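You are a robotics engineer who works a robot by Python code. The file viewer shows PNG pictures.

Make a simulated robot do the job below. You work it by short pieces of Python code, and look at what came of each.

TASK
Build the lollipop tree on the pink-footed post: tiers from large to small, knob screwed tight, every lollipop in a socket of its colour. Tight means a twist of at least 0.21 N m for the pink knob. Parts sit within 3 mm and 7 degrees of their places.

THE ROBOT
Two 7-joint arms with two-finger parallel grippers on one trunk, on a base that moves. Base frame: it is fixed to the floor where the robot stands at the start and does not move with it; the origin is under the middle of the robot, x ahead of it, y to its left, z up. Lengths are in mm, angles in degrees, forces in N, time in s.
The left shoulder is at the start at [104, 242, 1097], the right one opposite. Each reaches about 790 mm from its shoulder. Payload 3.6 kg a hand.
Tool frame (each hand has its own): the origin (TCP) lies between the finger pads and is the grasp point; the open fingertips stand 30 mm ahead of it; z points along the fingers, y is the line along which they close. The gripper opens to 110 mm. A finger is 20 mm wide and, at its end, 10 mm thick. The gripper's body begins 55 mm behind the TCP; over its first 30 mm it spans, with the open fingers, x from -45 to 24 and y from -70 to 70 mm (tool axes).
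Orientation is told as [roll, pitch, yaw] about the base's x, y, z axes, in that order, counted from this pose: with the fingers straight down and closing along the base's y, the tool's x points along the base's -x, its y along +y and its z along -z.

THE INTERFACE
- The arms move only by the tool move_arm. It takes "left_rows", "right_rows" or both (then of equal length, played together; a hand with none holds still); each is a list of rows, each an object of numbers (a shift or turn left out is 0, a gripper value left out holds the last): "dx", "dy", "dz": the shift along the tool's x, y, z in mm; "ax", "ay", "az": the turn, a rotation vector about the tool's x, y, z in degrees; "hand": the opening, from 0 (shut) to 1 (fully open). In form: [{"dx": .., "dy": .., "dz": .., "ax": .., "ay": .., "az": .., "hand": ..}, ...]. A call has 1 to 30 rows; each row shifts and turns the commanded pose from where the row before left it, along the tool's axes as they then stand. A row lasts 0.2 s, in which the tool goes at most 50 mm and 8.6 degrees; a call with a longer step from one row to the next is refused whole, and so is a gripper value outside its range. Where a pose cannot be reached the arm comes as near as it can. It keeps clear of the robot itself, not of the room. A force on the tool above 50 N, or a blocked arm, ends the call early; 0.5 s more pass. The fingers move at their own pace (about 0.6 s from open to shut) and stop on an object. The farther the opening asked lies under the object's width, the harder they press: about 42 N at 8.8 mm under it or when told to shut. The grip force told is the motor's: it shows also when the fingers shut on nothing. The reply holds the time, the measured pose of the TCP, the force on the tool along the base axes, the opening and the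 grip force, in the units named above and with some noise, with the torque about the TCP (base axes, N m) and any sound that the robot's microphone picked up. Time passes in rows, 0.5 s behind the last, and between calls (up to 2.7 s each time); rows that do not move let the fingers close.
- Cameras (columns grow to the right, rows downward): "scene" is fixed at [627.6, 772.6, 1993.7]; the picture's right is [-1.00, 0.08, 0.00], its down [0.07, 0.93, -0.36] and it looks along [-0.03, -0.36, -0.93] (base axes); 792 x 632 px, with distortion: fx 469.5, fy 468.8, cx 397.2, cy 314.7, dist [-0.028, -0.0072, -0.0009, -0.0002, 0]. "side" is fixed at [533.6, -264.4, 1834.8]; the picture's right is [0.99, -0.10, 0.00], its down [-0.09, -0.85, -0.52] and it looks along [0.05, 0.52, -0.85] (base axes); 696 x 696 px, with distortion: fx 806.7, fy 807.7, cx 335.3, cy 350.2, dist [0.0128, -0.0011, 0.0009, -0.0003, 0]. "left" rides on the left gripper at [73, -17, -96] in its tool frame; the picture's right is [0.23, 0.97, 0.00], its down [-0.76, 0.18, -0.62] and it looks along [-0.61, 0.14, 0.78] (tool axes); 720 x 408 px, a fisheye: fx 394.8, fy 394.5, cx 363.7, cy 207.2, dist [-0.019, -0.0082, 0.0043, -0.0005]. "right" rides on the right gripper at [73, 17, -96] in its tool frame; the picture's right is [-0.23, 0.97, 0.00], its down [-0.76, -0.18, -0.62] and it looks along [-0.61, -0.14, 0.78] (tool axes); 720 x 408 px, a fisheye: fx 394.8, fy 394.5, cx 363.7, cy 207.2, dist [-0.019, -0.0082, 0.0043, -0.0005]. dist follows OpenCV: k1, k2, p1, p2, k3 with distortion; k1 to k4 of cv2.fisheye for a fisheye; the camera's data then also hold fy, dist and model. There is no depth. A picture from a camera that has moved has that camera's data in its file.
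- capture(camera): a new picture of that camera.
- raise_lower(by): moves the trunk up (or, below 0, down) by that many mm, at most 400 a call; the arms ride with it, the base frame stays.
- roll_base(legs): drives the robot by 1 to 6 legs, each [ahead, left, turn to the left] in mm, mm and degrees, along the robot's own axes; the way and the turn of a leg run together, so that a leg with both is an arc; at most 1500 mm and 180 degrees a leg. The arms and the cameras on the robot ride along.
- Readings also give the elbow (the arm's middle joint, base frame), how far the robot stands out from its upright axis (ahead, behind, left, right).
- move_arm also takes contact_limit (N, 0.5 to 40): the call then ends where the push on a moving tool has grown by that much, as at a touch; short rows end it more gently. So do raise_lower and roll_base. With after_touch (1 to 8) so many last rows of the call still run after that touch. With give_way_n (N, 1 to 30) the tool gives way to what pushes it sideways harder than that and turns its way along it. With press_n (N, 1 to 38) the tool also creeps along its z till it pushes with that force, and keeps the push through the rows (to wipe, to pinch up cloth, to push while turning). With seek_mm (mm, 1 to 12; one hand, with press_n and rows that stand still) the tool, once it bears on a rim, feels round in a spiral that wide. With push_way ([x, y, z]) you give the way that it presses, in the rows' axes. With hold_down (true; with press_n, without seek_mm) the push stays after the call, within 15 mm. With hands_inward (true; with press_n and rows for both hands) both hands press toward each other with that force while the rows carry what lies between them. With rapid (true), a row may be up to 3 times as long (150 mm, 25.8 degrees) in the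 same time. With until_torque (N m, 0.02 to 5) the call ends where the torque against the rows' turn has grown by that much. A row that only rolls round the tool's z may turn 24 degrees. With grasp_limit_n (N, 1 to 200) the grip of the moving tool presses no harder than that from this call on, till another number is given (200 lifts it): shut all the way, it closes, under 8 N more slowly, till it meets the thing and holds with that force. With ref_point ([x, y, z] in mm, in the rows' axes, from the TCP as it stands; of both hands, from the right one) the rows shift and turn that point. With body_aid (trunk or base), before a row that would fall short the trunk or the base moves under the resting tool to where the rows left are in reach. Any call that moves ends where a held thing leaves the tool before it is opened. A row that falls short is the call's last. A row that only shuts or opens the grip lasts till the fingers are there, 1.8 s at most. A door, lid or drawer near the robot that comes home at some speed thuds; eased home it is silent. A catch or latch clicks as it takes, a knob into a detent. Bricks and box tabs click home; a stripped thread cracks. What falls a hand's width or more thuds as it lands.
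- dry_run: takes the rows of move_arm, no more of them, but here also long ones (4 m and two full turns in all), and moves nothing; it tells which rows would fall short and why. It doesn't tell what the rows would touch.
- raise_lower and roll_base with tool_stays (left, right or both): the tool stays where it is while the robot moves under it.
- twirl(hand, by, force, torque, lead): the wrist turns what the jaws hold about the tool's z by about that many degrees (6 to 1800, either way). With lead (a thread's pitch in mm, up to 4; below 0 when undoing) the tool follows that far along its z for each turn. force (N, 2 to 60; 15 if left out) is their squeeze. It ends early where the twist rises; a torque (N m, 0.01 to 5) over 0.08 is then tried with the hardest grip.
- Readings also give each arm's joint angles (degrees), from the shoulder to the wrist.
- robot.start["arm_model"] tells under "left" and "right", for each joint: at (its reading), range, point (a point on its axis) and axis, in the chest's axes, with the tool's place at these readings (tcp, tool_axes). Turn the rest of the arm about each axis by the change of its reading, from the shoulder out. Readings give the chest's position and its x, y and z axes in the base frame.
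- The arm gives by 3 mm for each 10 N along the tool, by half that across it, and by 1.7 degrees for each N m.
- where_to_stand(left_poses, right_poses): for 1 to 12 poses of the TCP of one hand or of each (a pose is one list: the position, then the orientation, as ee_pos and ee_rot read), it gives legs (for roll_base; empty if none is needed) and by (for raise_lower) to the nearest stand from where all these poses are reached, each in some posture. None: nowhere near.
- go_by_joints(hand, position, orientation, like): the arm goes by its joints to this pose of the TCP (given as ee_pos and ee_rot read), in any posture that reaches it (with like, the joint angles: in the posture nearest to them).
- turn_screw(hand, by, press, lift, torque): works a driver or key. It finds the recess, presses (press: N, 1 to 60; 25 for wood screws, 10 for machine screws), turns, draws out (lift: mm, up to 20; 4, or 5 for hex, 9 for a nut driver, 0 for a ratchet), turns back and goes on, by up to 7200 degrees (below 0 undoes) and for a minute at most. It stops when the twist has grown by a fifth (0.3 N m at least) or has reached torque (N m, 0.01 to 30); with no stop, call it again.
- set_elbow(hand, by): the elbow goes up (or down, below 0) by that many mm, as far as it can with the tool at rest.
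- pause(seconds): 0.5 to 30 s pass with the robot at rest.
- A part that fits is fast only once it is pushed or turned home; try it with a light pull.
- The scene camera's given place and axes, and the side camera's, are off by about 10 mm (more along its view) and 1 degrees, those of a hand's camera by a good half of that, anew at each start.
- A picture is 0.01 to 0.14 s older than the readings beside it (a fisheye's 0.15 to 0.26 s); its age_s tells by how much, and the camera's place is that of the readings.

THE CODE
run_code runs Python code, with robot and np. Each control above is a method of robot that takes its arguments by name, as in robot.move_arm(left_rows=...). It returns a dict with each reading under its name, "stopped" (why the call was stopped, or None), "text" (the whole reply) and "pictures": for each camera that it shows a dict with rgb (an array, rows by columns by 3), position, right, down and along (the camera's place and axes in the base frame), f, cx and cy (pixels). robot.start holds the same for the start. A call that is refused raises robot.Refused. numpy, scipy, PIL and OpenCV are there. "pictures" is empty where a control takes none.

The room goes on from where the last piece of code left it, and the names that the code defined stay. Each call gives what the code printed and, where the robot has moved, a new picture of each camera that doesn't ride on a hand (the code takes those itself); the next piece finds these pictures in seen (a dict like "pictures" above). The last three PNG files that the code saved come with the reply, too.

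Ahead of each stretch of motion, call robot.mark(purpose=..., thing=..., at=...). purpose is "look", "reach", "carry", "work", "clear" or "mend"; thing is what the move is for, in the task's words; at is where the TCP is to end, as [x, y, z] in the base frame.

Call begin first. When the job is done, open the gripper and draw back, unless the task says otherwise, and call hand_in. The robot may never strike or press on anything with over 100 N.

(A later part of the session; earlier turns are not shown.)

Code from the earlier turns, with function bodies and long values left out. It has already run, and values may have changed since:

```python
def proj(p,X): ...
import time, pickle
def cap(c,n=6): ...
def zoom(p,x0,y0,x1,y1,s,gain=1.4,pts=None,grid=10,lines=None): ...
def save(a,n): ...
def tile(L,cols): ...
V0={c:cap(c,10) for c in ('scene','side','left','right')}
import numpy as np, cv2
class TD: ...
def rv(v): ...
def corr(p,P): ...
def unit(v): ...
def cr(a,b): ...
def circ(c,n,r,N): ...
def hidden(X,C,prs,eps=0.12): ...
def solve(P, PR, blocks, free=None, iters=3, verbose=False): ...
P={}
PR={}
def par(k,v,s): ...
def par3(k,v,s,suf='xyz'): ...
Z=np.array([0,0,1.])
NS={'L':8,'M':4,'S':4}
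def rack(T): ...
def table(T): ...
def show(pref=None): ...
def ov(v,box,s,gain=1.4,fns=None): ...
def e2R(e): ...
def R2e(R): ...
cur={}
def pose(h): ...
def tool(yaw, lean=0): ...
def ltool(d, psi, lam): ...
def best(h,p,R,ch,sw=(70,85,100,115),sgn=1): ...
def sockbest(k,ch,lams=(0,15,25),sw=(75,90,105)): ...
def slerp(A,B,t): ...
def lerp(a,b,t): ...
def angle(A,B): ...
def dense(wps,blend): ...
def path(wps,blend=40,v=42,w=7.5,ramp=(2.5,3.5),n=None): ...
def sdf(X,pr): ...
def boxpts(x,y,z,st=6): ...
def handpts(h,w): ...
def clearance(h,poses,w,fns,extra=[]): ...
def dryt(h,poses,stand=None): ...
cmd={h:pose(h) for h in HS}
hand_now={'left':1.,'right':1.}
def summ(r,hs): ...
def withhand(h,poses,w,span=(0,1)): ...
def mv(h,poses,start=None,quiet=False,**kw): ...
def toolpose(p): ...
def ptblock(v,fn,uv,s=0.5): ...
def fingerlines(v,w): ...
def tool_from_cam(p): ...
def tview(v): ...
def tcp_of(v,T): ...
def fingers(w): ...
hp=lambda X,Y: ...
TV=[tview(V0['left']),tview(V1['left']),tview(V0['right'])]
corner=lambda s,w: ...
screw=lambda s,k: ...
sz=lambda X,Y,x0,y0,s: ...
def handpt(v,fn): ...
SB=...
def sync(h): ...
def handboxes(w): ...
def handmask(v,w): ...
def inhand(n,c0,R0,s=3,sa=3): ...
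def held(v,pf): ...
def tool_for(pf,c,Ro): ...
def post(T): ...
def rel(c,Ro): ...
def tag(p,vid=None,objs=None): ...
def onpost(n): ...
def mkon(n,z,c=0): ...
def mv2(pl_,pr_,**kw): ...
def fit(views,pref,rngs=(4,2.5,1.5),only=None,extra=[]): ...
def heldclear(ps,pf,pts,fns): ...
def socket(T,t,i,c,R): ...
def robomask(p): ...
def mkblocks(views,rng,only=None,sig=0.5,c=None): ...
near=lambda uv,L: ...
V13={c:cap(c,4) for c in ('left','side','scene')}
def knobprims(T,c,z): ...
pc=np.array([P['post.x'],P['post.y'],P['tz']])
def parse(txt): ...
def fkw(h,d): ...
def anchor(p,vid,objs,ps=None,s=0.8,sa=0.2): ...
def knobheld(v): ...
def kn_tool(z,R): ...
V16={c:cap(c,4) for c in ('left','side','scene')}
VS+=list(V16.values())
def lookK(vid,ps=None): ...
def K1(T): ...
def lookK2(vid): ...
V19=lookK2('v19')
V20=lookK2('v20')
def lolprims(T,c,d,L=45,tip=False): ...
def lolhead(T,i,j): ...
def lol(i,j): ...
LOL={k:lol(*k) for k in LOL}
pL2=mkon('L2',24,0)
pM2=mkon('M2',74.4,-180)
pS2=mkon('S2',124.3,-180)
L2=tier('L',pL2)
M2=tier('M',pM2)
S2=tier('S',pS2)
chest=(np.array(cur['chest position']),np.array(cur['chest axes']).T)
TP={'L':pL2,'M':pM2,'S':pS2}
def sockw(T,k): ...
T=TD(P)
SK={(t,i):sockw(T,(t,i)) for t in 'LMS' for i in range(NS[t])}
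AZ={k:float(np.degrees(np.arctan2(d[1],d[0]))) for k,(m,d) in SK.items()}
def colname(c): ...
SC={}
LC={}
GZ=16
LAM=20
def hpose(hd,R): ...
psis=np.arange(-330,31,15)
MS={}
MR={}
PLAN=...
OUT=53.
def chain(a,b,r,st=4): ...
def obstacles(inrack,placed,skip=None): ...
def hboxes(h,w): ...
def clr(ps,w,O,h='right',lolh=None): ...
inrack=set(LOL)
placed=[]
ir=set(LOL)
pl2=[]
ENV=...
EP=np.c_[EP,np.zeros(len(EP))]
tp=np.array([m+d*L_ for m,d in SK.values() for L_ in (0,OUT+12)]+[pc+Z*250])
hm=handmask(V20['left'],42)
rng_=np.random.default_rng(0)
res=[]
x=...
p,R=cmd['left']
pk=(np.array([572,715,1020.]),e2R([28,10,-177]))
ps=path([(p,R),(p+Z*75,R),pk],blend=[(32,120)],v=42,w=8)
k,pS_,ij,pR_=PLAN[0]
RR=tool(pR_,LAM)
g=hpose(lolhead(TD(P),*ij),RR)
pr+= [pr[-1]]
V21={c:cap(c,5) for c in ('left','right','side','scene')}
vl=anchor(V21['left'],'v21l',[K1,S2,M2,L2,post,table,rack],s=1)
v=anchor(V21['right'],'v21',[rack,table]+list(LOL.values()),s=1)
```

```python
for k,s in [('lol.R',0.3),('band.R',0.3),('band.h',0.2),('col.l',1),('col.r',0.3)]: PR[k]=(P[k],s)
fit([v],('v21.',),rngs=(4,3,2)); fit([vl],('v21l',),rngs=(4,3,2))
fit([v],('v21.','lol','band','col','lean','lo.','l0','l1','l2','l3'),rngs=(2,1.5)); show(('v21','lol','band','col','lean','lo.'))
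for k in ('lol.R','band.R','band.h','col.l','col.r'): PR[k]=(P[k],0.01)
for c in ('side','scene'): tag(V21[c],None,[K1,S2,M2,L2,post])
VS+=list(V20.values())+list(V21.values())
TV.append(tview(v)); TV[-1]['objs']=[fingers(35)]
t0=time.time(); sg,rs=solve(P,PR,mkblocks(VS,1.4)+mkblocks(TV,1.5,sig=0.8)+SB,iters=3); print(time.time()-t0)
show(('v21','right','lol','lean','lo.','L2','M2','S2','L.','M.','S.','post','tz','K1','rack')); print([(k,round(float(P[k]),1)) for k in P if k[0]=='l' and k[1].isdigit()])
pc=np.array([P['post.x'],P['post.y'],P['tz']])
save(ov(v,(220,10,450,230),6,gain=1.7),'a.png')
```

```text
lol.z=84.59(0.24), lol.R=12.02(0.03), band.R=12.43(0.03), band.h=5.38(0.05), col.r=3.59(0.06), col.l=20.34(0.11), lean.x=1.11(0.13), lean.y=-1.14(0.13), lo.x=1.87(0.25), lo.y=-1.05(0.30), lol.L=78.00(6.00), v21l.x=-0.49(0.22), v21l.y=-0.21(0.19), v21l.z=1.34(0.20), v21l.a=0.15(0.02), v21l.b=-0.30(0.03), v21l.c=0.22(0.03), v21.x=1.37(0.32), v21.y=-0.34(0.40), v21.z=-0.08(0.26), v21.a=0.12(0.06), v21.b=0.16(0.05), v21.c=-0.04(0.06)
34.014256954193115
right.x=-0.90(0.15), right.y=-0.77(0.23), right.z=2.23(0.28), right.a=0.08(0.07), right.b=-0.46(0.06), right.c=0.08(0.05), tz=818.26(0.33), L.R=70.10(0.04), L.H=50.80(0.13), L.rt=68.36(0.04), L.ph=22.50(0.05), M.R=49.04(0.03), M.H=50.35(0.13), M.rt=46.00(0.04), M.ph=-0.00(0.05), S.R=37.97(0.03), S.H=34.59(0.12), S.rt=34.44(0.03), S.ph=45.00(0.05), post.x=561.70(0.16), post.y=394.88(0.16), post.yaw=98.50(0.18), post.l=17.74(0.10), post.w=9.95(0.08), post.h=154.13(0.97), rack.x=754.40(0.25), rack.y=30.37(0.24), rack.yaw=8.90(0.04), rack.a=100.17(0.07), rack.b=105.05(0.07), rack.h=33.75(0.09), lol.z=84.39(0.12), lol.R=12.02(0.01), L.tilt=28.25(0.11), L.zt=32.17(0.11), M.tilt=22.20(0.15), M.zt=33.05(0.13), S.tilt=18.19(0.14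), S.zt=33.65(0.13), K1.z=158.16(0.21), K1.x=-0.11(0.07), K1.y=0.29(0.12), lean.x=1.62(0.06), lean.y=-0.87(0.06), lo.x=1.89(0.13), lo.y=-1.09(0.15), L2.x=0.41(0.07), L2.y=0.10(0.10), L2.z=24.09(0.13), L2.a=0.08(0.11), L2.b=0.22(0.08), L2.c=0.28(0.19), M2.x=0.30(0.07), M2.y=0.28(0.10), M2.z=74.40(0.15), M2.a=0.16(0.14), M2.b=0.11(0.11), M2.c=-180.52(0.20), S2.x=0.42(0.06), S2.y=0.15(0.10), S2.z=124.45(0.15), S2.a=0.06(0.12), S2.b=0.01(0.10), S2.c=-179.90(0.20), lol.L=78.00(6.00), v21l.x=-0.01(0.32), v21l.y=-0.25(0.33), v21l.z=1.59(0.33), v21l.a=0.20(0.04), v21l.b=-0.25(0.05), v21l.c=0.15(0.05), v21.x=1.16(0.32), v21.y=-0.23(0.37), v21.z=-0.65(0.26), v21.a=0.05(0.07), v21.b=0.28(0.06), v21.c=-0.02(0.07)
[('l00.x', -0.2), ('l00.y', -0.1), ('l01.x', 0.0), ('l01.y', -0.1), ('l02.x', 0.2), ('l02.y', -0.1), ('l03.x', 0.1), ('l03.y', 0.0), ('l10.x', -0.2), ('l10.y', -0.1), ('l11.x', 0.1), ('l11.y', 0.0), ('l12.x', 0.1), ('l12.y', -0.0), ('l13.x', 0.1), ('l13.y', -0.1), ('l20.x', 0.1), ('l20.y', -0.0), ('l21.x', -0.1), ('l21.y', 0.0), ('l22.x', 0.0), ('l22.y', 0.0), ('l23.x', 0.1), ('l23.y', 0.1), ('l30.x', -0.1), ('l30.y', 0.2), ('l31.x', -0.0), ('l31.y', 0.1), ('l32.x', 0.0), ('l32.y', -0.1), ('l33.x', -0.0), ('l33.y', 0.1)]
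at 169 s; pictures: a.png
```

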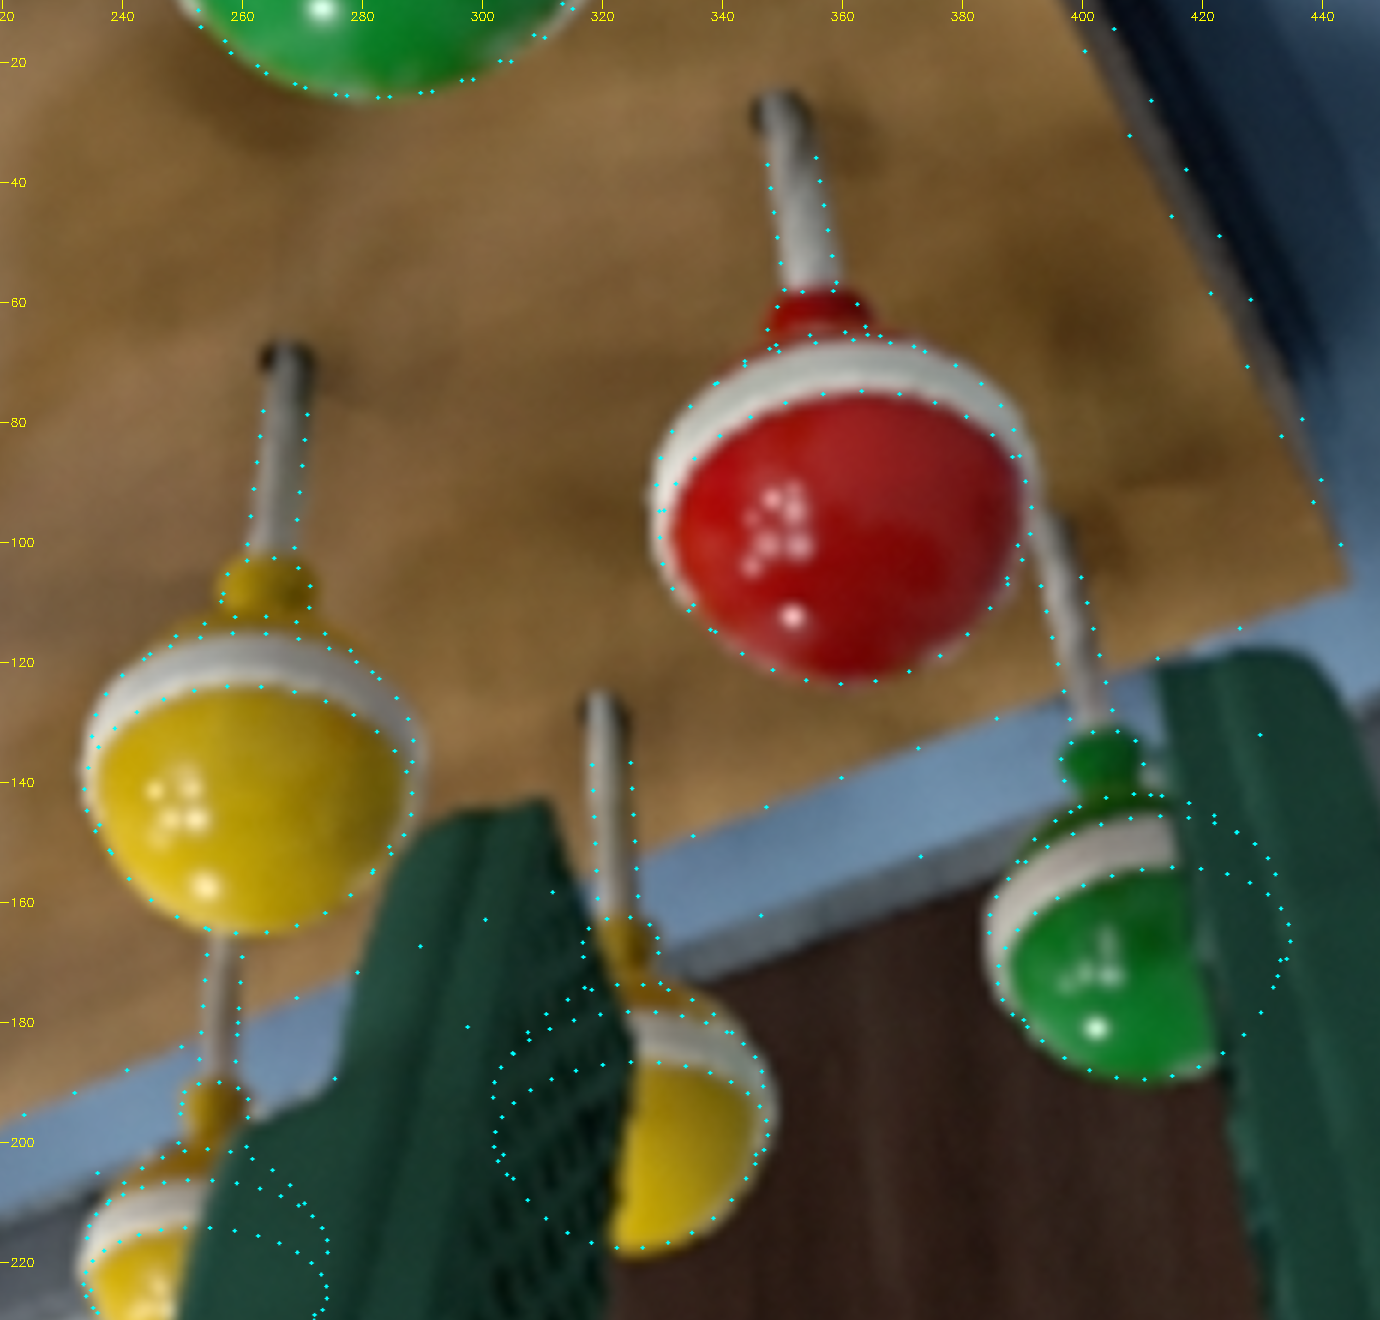

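```python
T=TD(P); d0=rv([-P['lean.y'],P['lean.x'],0])@Z
cmd['right']=tcp_of(v,T); RR=ltool(d0,pR_,LAM); hd=lolhead(T,*ij); g=hpose(hd,RR)
ps=path([cmd['right'],(g[0]+d0*22,RR),g],blend=10,v=16,ramp=(1.5,2.5))
print(len(ps),clr(ps,35,obstacles(inrack-{ij},[]))[:,0].round())
r=mv('right',ps+[(g[0],g[1],19.5/110)])
def lolin(n):
    def f(T):
        return T.v(n), rv([T[n+'.a'],T[n+'.b'],0])@np.array([0,0,-1.])
    return f
def mklol(n):
    par3(n,(0,0,GZ),1.2); par(n+'.y',0,0.3); par(n+'.a',0,1.0); par(n+'.b',LAM,1.5); return lolin(n)
def lolheld(v,hf,L=None,tip=False):
    def fn(T):
        p,R=tcp_of(v,T); c,d=hf(T); return lolprims(T,p+R@c,R@d,T['lol.L'] if L is None else L,tip)
    return fn
hf=mklol('h0'); print(hf(TD(P)),RR.T@d0)
v=anchor(cap('right',5),'v22',[]); inrack.discard(ij)
lh=lolheld(v,hf,46); v['objs']=[lh,rack,table]+[LOL[x] for x in inrack]
fit([v],('v22',),rngs=(4,2.5,1.5),only=v['objs'][1:]); fit([v],('v22','h0'),rngs=(4,2.5,1.5)); show(('v22','h0'))
p,R=tcp_of(v,TD(P)); print(p+R@hf(TD(P))[0]-hd)
save(ov(v,(240,20,480,260),5,gain=1.7),'a.png')
```

```text
5 [19. 11.  8.  7.  7.]
t=170.5 stopped=None | right p=[835.0, 17.7, 920.2] r=[-1.3, -19.1, -94.5] F=[1.2, -0.7, -0.6] M=[0.05, -0.07, -0.02] w=23.4 gf=18.6 q=[114, 44, -112, 55, -129, 115, -97] | {"right joints allow a turn about the tool's z of": [280.0, -80.0]} | err [-0.7 -1.4  2.5] [ 0.13 -0.48  0.06]
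(array([ 0.,  0., 16.]), array([-0.34202014,  0.        , -0.93969262])) [-3.42020143e-01  2.16143666e-19 -9.39692621e-01]
h0.x=0.44(0.38), h0.y=0.04(0.13), h0.z=16.01(0.72), h0.a=1.33(0.21), h0.b=20.16(0.38), v22.x=0.33(0.05), v22.y=-0.39(0.05), v22.z=0.61(0.07), v22.a=0.15(0.02), v22.b=-0.33(0.02), v22.c=0.07(0.02)
[0.98820333 0.19425936 0.02625511]
at 171 s; pictures: scene, side, a.png
```

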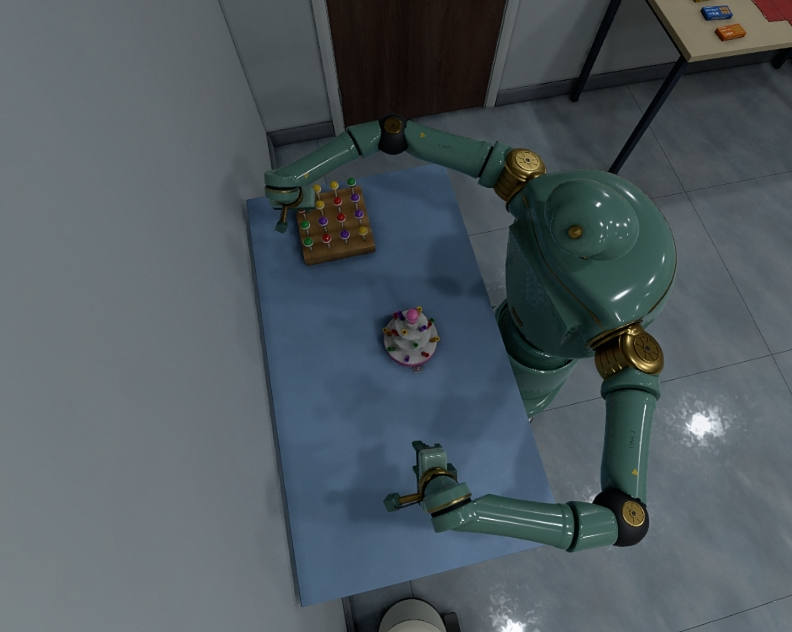

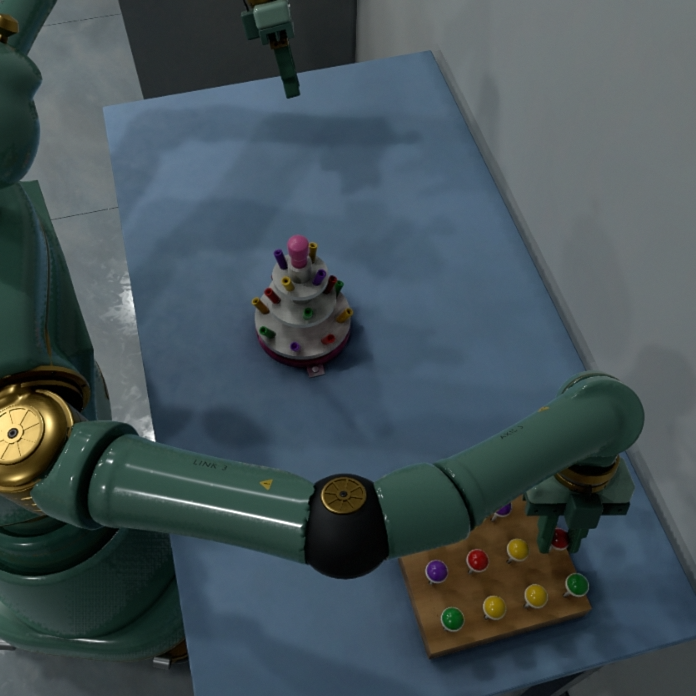

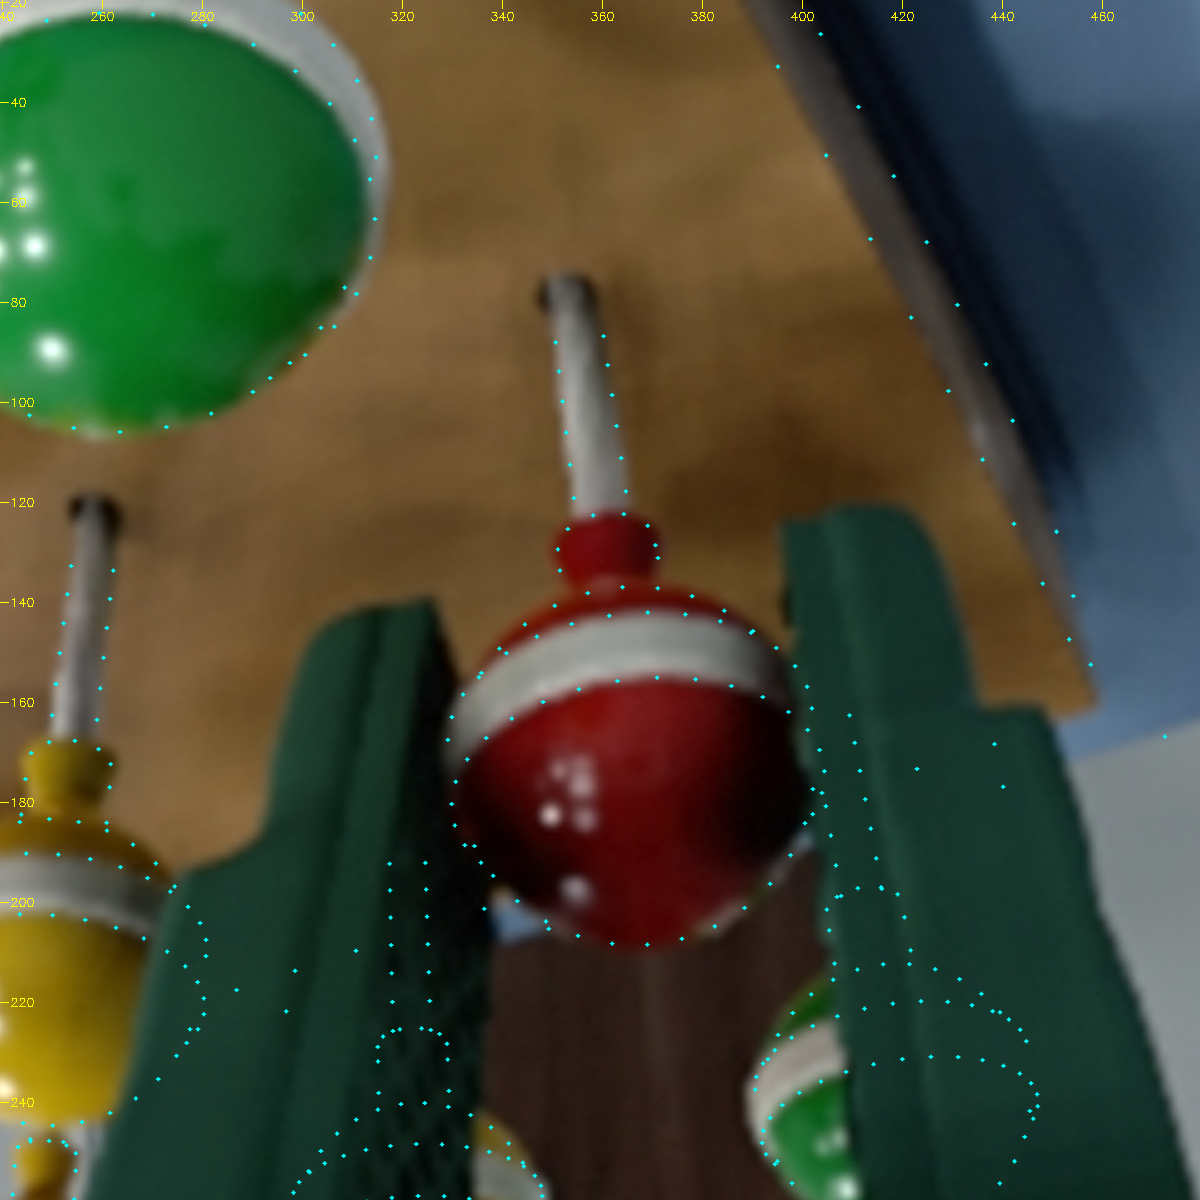

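```python
def lol_tool(hf,tip,d,psi,L):
    c,dh=hf(TD(P)); Rn=ltool(d,psi,LAM); a=cr(Rn@dh,d); R=rv(np.degrees(a))@Rn
    return tip+d*L-R@c,R
def plen(D,v=44,w=8): return sum(((np.linalg.norm(b[0]-a[0])/v)**3+(angle(a[1],b[1])/w)**3)**(1/3) for a,b in zip(D[:-1],D[1:]))
def search(make,x0,sig,lo,hi,score,n=260,seed=0):
    rg=np.random.default_rng(seed); bx=np.array(x0,float); bs=score(*make(bx))
    for i in range(n):
        x=np.clip(bx+rg.normal(size=len(bx))*np.array(sig)*(1-0.85*i/n)*(rg.random(len(bx))<0.6),lo,hi); s=score(*make(x))
        if s<bs: bx,bs=x,s
    return bx,bs
def plan_carry(start,hf,goal,d,O,dl):
    lh=hf(TD(P))
    def make(x):
        h1,ap,f,vx,vy,vz=x; a=(start[0]+dl*h1,start[1]); b=(goal[0]+d*ap,goal[1])
        via=(a[0]+(b[0]-a[0])*f+[vx,vy,vz],slerp(a[1],b[1],f))
        return [start,a,via,b,goal],[(h1-36,300),(300,300),(300,ap-6)]
    def score(wps,bl):
        D=dense(wps,bl)[::4]; c=clr(D,24,O,lolh=lh); s=np.array([np.linalg.norm(x[0]-start[0]) for x in D]); e=np.array([np.linalg.norm(x[0]-goal[0]) for x in D])
        need=np.minimum(20,np.minimum(c[0][None]-1+0.12*s[:,None],c[-1][None]-1+0.15*e[:,None]))
        tipz=np.array([(x[0]+x[1]@(lh[0]-lh[1]*P['lol.L']))[2] for x in D])-P['tz']
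        low=np.maximum(0,np.minimum(np.minimum(55,s*0.5),tipz[-1])-tipz).max()
        turn=np.diff([x[0] for x in D],axis=0); ln=np.linalg.norm(turn,axis=1); u=turn/(ln[:,None]+1e-9); cv=(np.linalg.norm(np.diff(u,axis=0),axis=1)**2/(ln[1:]+ln[:-1]+2)).sum()
        return plen(D)+2*np.maximum(0,need-c).max()+2*low+25*cv
    x,s=search(make,[110,45,0.5,0,0,70],[25,15,0.12,35,35,30],[55,25,0.25,-200,-200,-30],[190,90,0.8,200,200,220],score)
    wps,bl=make(x); ps=path(wps,bl,v=44,w=8,ramp=(3,4.5))
    return ps+[ps[-1]],x,s
P['lol.L']=82
cmd['right']=tcp_of(v,TD(P)); m,d=sockw(TD(P),k); goal=lol_tool(hf,m+d*11,d,pS_,82)
O=obstacles(inrack,placed,skip=k); t0=time.time()
ps,x,s=plan_carry(cmd['right'],hf,goal,d,O,unit(d0+Z)); print(time.time()-t0,len(ps),x.round(1),s)
print(clr(ps,24,O,lolh=hf(TD(P))).T.round()); print(np.array([p for p,R in ps]).round().tolist())
print(dryt('right',ps+[(goal[0]-d*40,goal[1])]))
```

```text
Traceback (most recent call last):
  File "code55", line 29, in <module>
    cmd['right']=tcp_of(v,TD(P)); m,d=sockw(TD(P),k); goal=lol_tool(hf,m+d*11,d,pS_,82)
                                      ~~~~~^^^^^^^^^
  File "code50", line 6, in sockw
    def sockw(T,k): return socket(T,k[0],k[1],*TP[k[0]](T))
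                                               ~~^^^^^^
KeyError: 'c'
at 171 s; pictures: none, as the robot has not moved
```

```python
N=0; sk,psS,lij,psR=PLAN[N]
m,d=sockw(TD(P),sk); goal=lol_tool(hf,m+d*11,d,psS,82)
O=obstacles(inrack,placed,skip=sk); t0=time.time()
ps,x,s=plan_carry(cmd['right'],hf,goal,d,O,unit(d0+Z)); print(time.time()-t0,len(ps),x.round(1),s,len(inrack))
print(clr(ps,24,O,lolh=hf(TD(P))).T.round()); print(np.array([p for p,R in ps]).round().tolist())
print(dryt('right',ps+[(goal[0]-d*40,goal[1])]))
```

```text
30.124972343444824 16 [100.8  25.    0.5 -24.5  10.1  64.6] 14.574141651253688 15
[[ 14.  19.  42.  71.  87. 102. 106. 113. 117. 128. 114.  85.  65.  52.
   48.  48.]
 [ 26.  32.  32.  20.  23.  36.  49.  72. 105. 129.  89.  56.  34.  26.
   25.  25.]]
[[837.0, 19.0, 925.0], [837.0, 19.0, 946.0], [835.0, 21.0, 980.0], [819.0, 39.0, 1014.0], [796.0, 65.0, 1035.0], [771.0, 94.0, 1048.0], [745.0, 124.0, 1055.0], [719.0, 156.0, 1055.0], [696.0, 188.0, 1047.0], [675.0, 220.0, 1033.0], [656.0, 249.0, 1015.0], [641.0, 272.0, 999.0], [631.0, 288.0, 986.0], [627.0, 295.0, 975.0], [625.0, 297.0, 971.0], [625.0, 297.0, 971.0]]
every row is in reach
at 171 s; pictures: scene, side
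```

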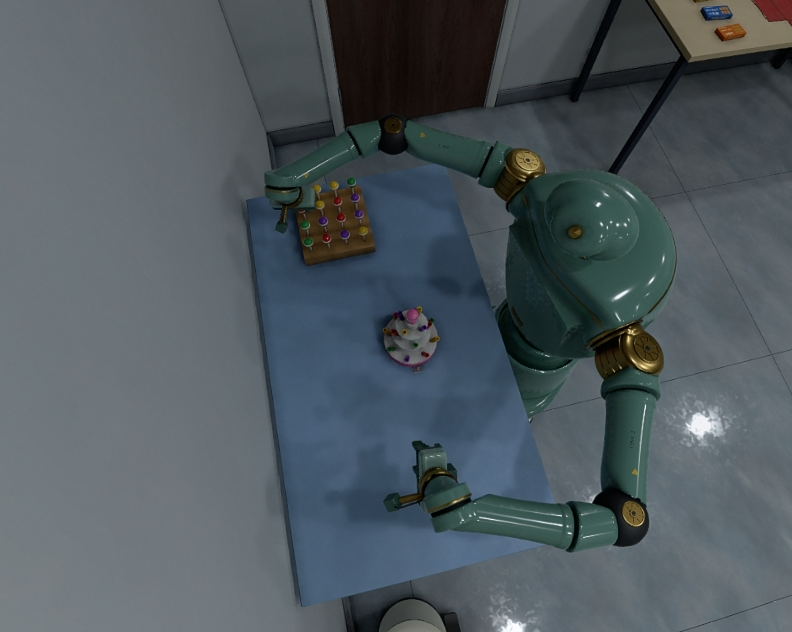

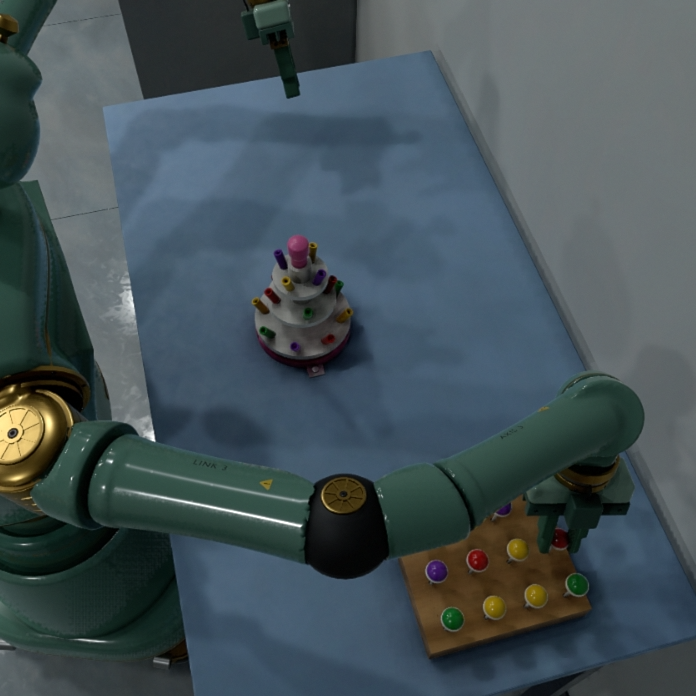

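```python
def plan_carry(start,hf,goal,d,O,dl,x0=None,n=200):
    lh=hf(TD(P))
    def make(x):
        h1,ap,f,vx,vy,vz=x; a=(start[0]+dl*h1,start[1]); b=(goal[0]+d*ap,goal[1])
        via=(a[0]+(b[0]-a[0])*f+[vx,vy,vz],slerp(a[1],b[1],f))
        return [start,a,via,b,goal],[(h1-50,300),(300,300),(300,ap-6)]
    def score(wps,bl):
        D=dense(wps,bl)[::4]; c=clr(D,24,O,lolh=lh); s=np.array([np.linalg.norm(x[0]-start[0]) for x in D]); e=np.array([np.linalg.norm(x[0]-goal[0]) for x in D])
        need=np.minimum(22,np.minimum(c[0][None]-1+0.12*s[:,None],c[-1][None]-1+0.15*e[:,None]))
        tipz=np.array([(x[0]+x[1]@(lh[0]-lh[1]*P['lol.L']))[2] for x in D])-P['tz']
        low=np.maximum(0,np.minimum(np.minimum(55,s*0.5),tipz[-1])-tipz).max()
        turn=np.diff([x[0] for x in D],axis=0); ln=np.linalg.norm(turn,axis=1); u=turn/(ln[:,None]+1e-9); cv=(np.linalg.norm(np.diff(u,axis=0),axis=1)**2/(ln[1:]+ln[:-1]+2)).sum()
        return plen(D)+2*np.maximum(0,need-c).max()+2*low+25*cv
    x,s=search(make,x0 if x0 is not None else [105,35,0.5,-15,0,65],[25,15,0.12,35,35,30],[70,25,0.25,-200,-200,-30],[190,90,0.8,200,200,220],score,n=n)
    wps,bl=make(x); ps=path(wps,bl,v=44,w=8,ramp=(3.5,4.5))
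    return ps+[ps[-1]],x,s
ps,x,s=plan_carry(cmd['right'],hf,goal,d,O,unit(d0+Z),x0=x,n=60); print(len(ps),x.round(1),clr(ps,24,O,lolh=hf(TD(P))).T.round())
robot.mark(purpose='carry',thing='red lollipop',at=(goal[0]-d*35).round().tolist())
r=mv('right',ps)
V23={c:cap(c,5) for c in ('left','right','side','scene')}
v=anchor(V23['right'],'v23',[]); lh=lolheld(v,hf,tip=True); TREE=[K1,S2,M2,L2,post]
v['objs']=[lh]+TREE+[table,rack]
vl=anchor(V23['left'],'v23l',[lh]+TREE+[table,rack],ps=tcp_of(V21['left'],TD(P)),s=0.3,sa=0.05)
for c in ('side','scene'): tag(V23[c],None,[lh]+TREE)
def around(v,X,h,s,gain=1.5,o=True):
    u,w=proj(corr(v,P),X)[0]; return (ov(v,(u-h,w-h,u+h,w+h),s,gain) if o else zoom(v,u-h,w-h,u+h,w+h,s,gain,grid=20))
save(ov(v,(0,0,720,408),2,gain=1.7),'a.png')
save(tile([around(v,m+d*10,50,7,1.7,False),around(vl,m+d*45,50,7),around(V23['side'],m+d*45,50,7),around(V23['scene'],m+d*45,35,10)],2),'b.png')
```

```text
16 [105.6  34.7   0.4 -20.6  12.7  34.4] [[ 14.  17.  37.  69.  83.  95.  92.  96. 102. 118. 116.  86.  65.  52.
   48.  48.]
 [ 25.  31.  34.  26.  23.  31.  37.  57.  93. 128.  92.  57.  34.  26.
   25.  25.]]
t=173.8 stopped=None | right p=[624.1, 296.9, 972.4] r=[-17.4, 1.6, -97.3] F=[0.5, 0.3, 0.9] M=[0.01, -0.01, -0.01] w=23.4 gf=19.2 q=[106, 38, -82, 98, -112, 122, -45] | {"right joints allow a turn about the tool's z of": [240.0, -130.0]} | err [-1.4 -0.4  1. ] [-0.03  0.2   0.11]
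at 174 s; pictures: scene, side, a.png, b.png
```

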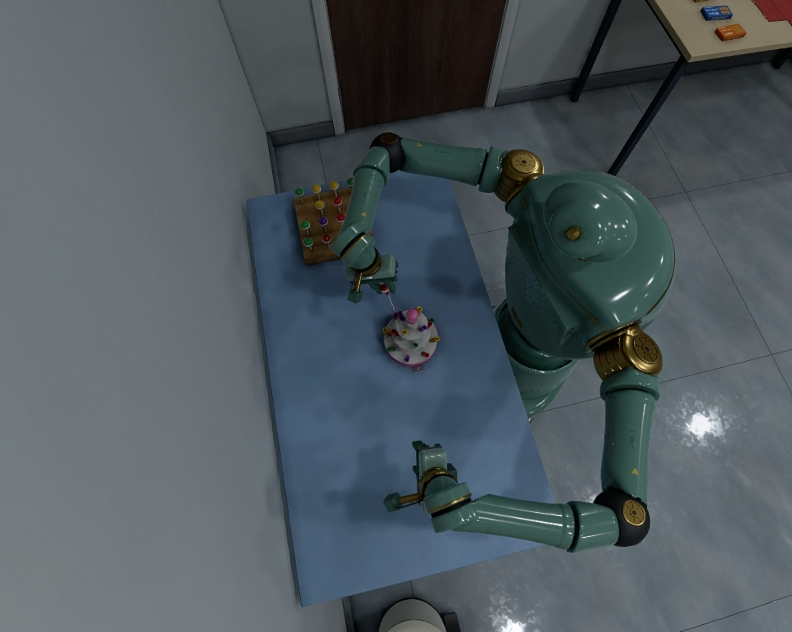

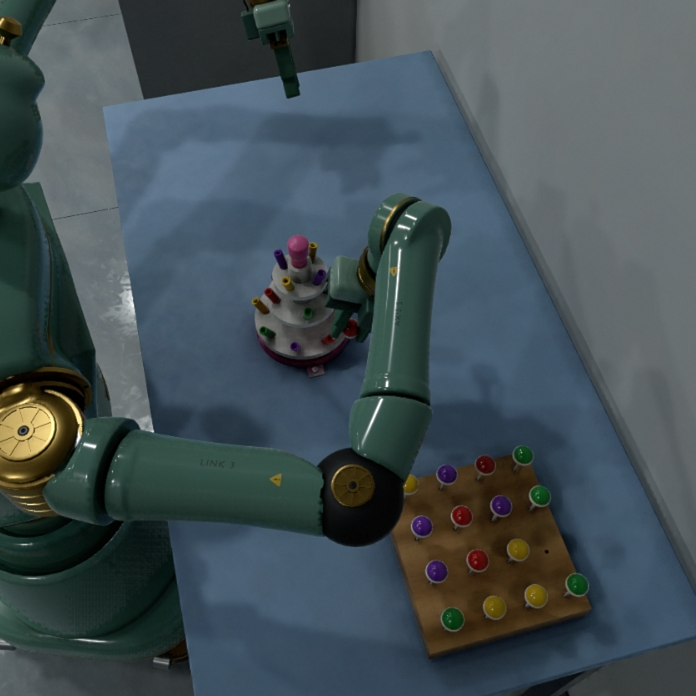

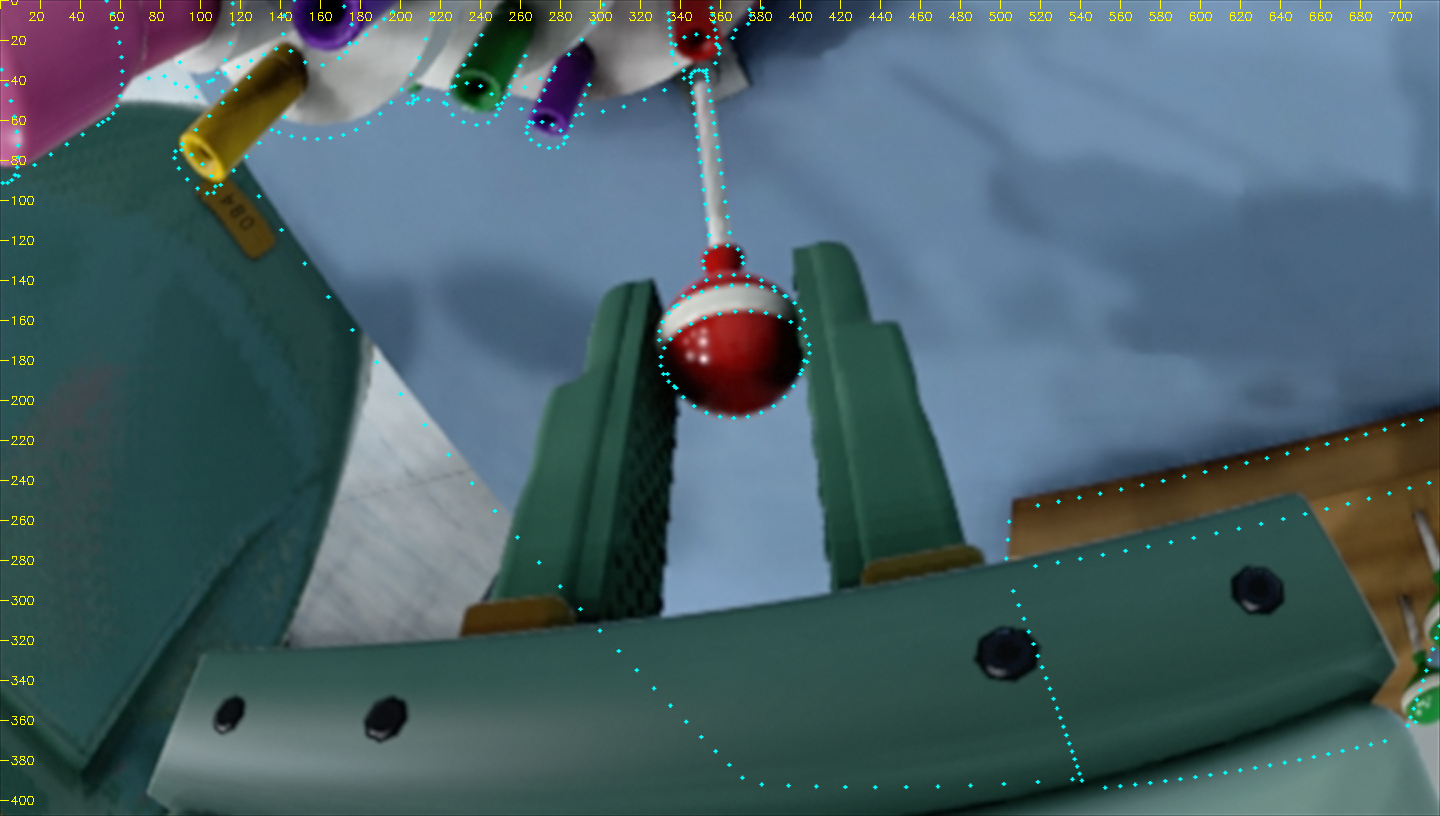

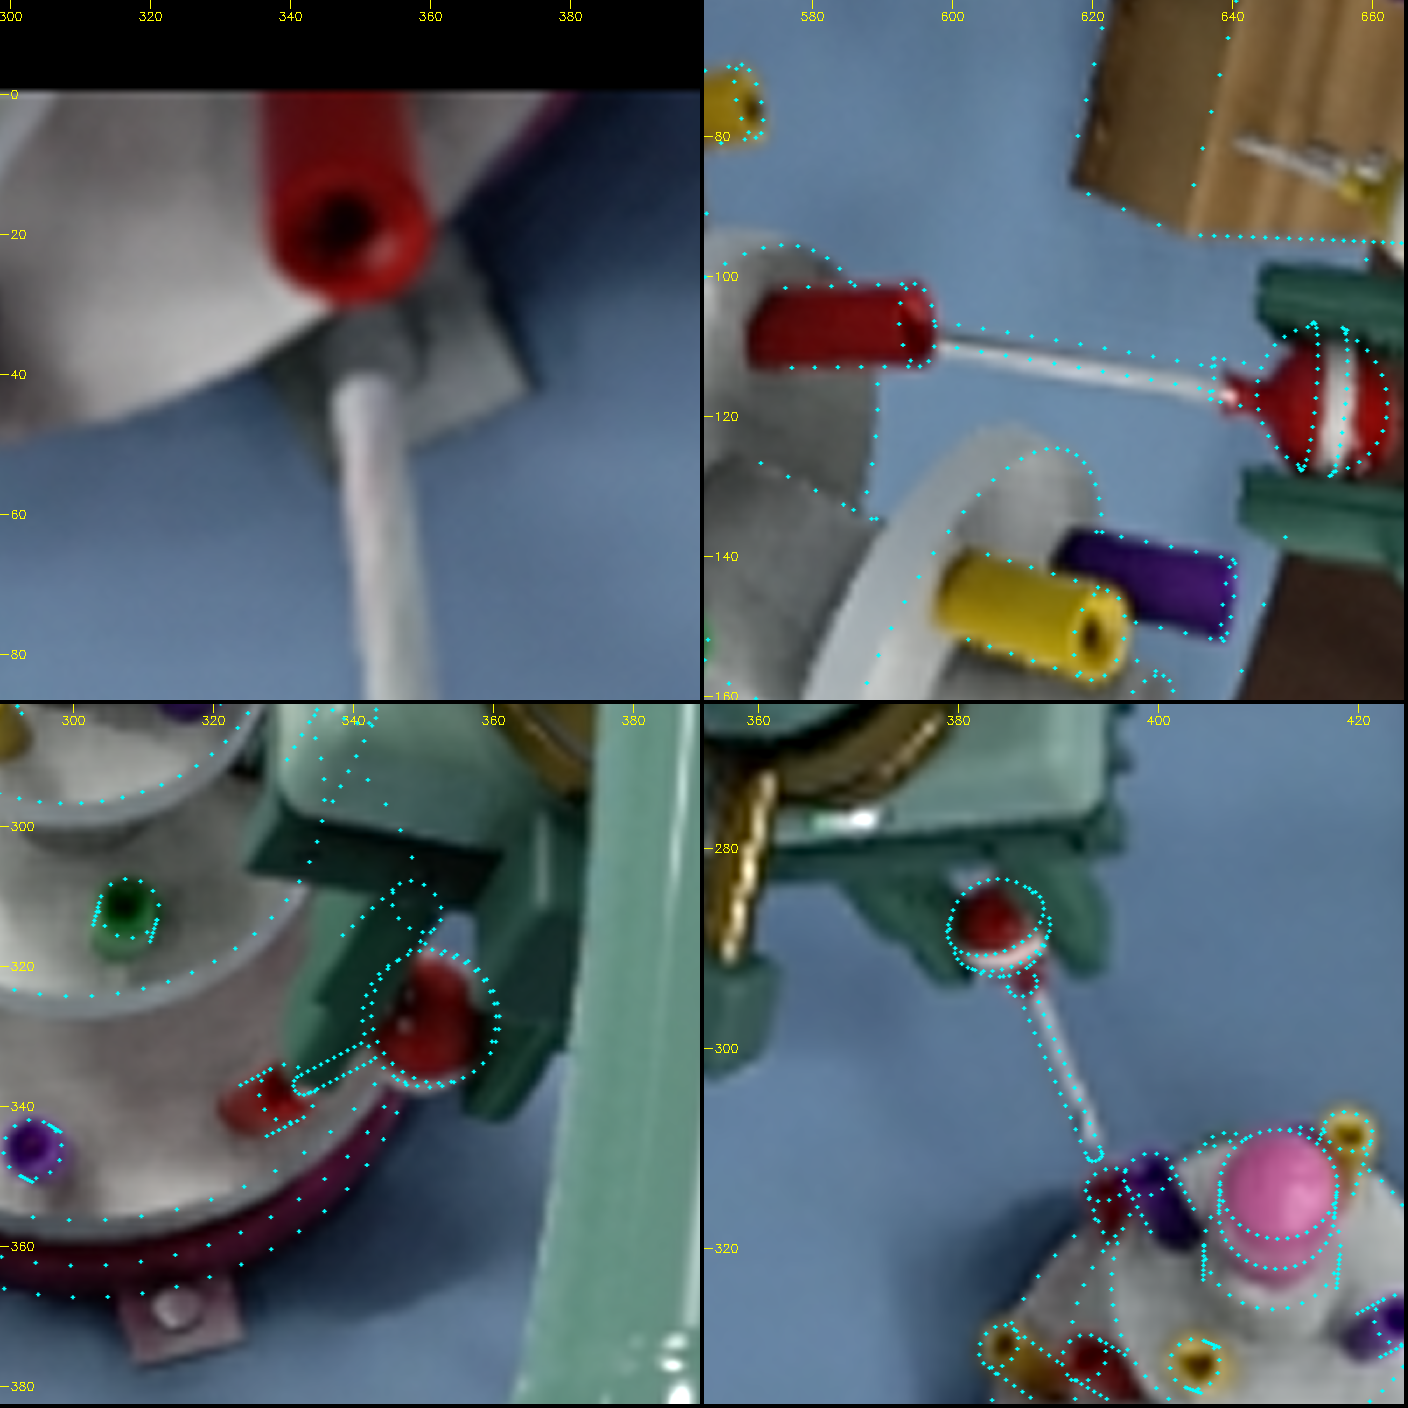

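```python
par3('v23',(0,0,0),1.5); P['lol.L']=78.5; PR['lol.L']=(78.5,3)
fit([v],('v23.',),rngs=(9,6,4,2.5,1.5),only=v['objs'][1:]); show(('v23.',))
fit([vl],('v23l',),rngs=(2,1.5),only=vl['objs'][1:]); show(('v23l',))
def align(v,hf,sk):
    T=TD(P); m,d=sockw(T,sk); p,R=tcp_of(v,T); c,dh=hf(T); hd=p+R@c; dw=R@dh; tip=hd-dw*P['lol.L']; e=tip-m
    print('gap',round(e@d,2),'lateral',(e-d*(e@d)).round(2),'angle',round(np.degrees(np.arccos(dw@d)),2),'head out',round((hd-m)@d,2))
align(v,hf,sk)
fit(list(V23.values()),('v23','h0','lol.L'),rngs=(4,2.5,1.5,1.2)); show(('v23','h0','lol.L')); align(v,hf,sk)
save(tile([ov(v,(60,0,420,220),4,gain=1.7)],1),'a.png')
save(tile([around(v,m+d*25,50,7,1.7),around(vl,m+d*45,50,7),around(V23['side'],m+d*45,50,7),around(V23['scene'],m+d*45,35,10)],2),'b.png')
```

```text
v23.x=0.05(0.18), v23.y=-0.47(0.17), v23.z=2.24(0.13), v23.a=-0.51(0.04), v23.b=0.26(0.04), v23.c=0.15(0.05)
v23l.x=0.01(0.17), v23l.y=-0.03(0.17), v23l.z=0.14(0.16), v23l.a=0.02(0.02), v23l.b=0.01(0.02), v23l.c=0.00(0.02)
gap 17.76 lateral [-1.47 -0.9   0.  ] angle 0.58 head out 96.26
lol.L=77.48(0.57), h0.x=-0.10(0.10), h0.y=-0.16(0.08), h0.z=17.33(0.17), h0.a=1.02(0.10), h0.b=20.09(0.24), v23.x=-0.30(0.17), v23.y=-0.41(0.16), v23.z=2.01(0.12), v23.a=-0.55(0.04), v23.b=0.24(0.04), v23.c=0.13(0.05), v23l.x=0.04(0.17), v23l.y=0.05(0.17), v23l.z=0.17(0.17), v23l.a=0.02(0.02), v23l.b=0.02(0.02), v23l.c=0.01(0.02)
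gap 17.46 lateral [-1.71 -2.03 -0.45] angle 0.68 head out 94.93
at 174 s; pictures: a.png, b.png
```

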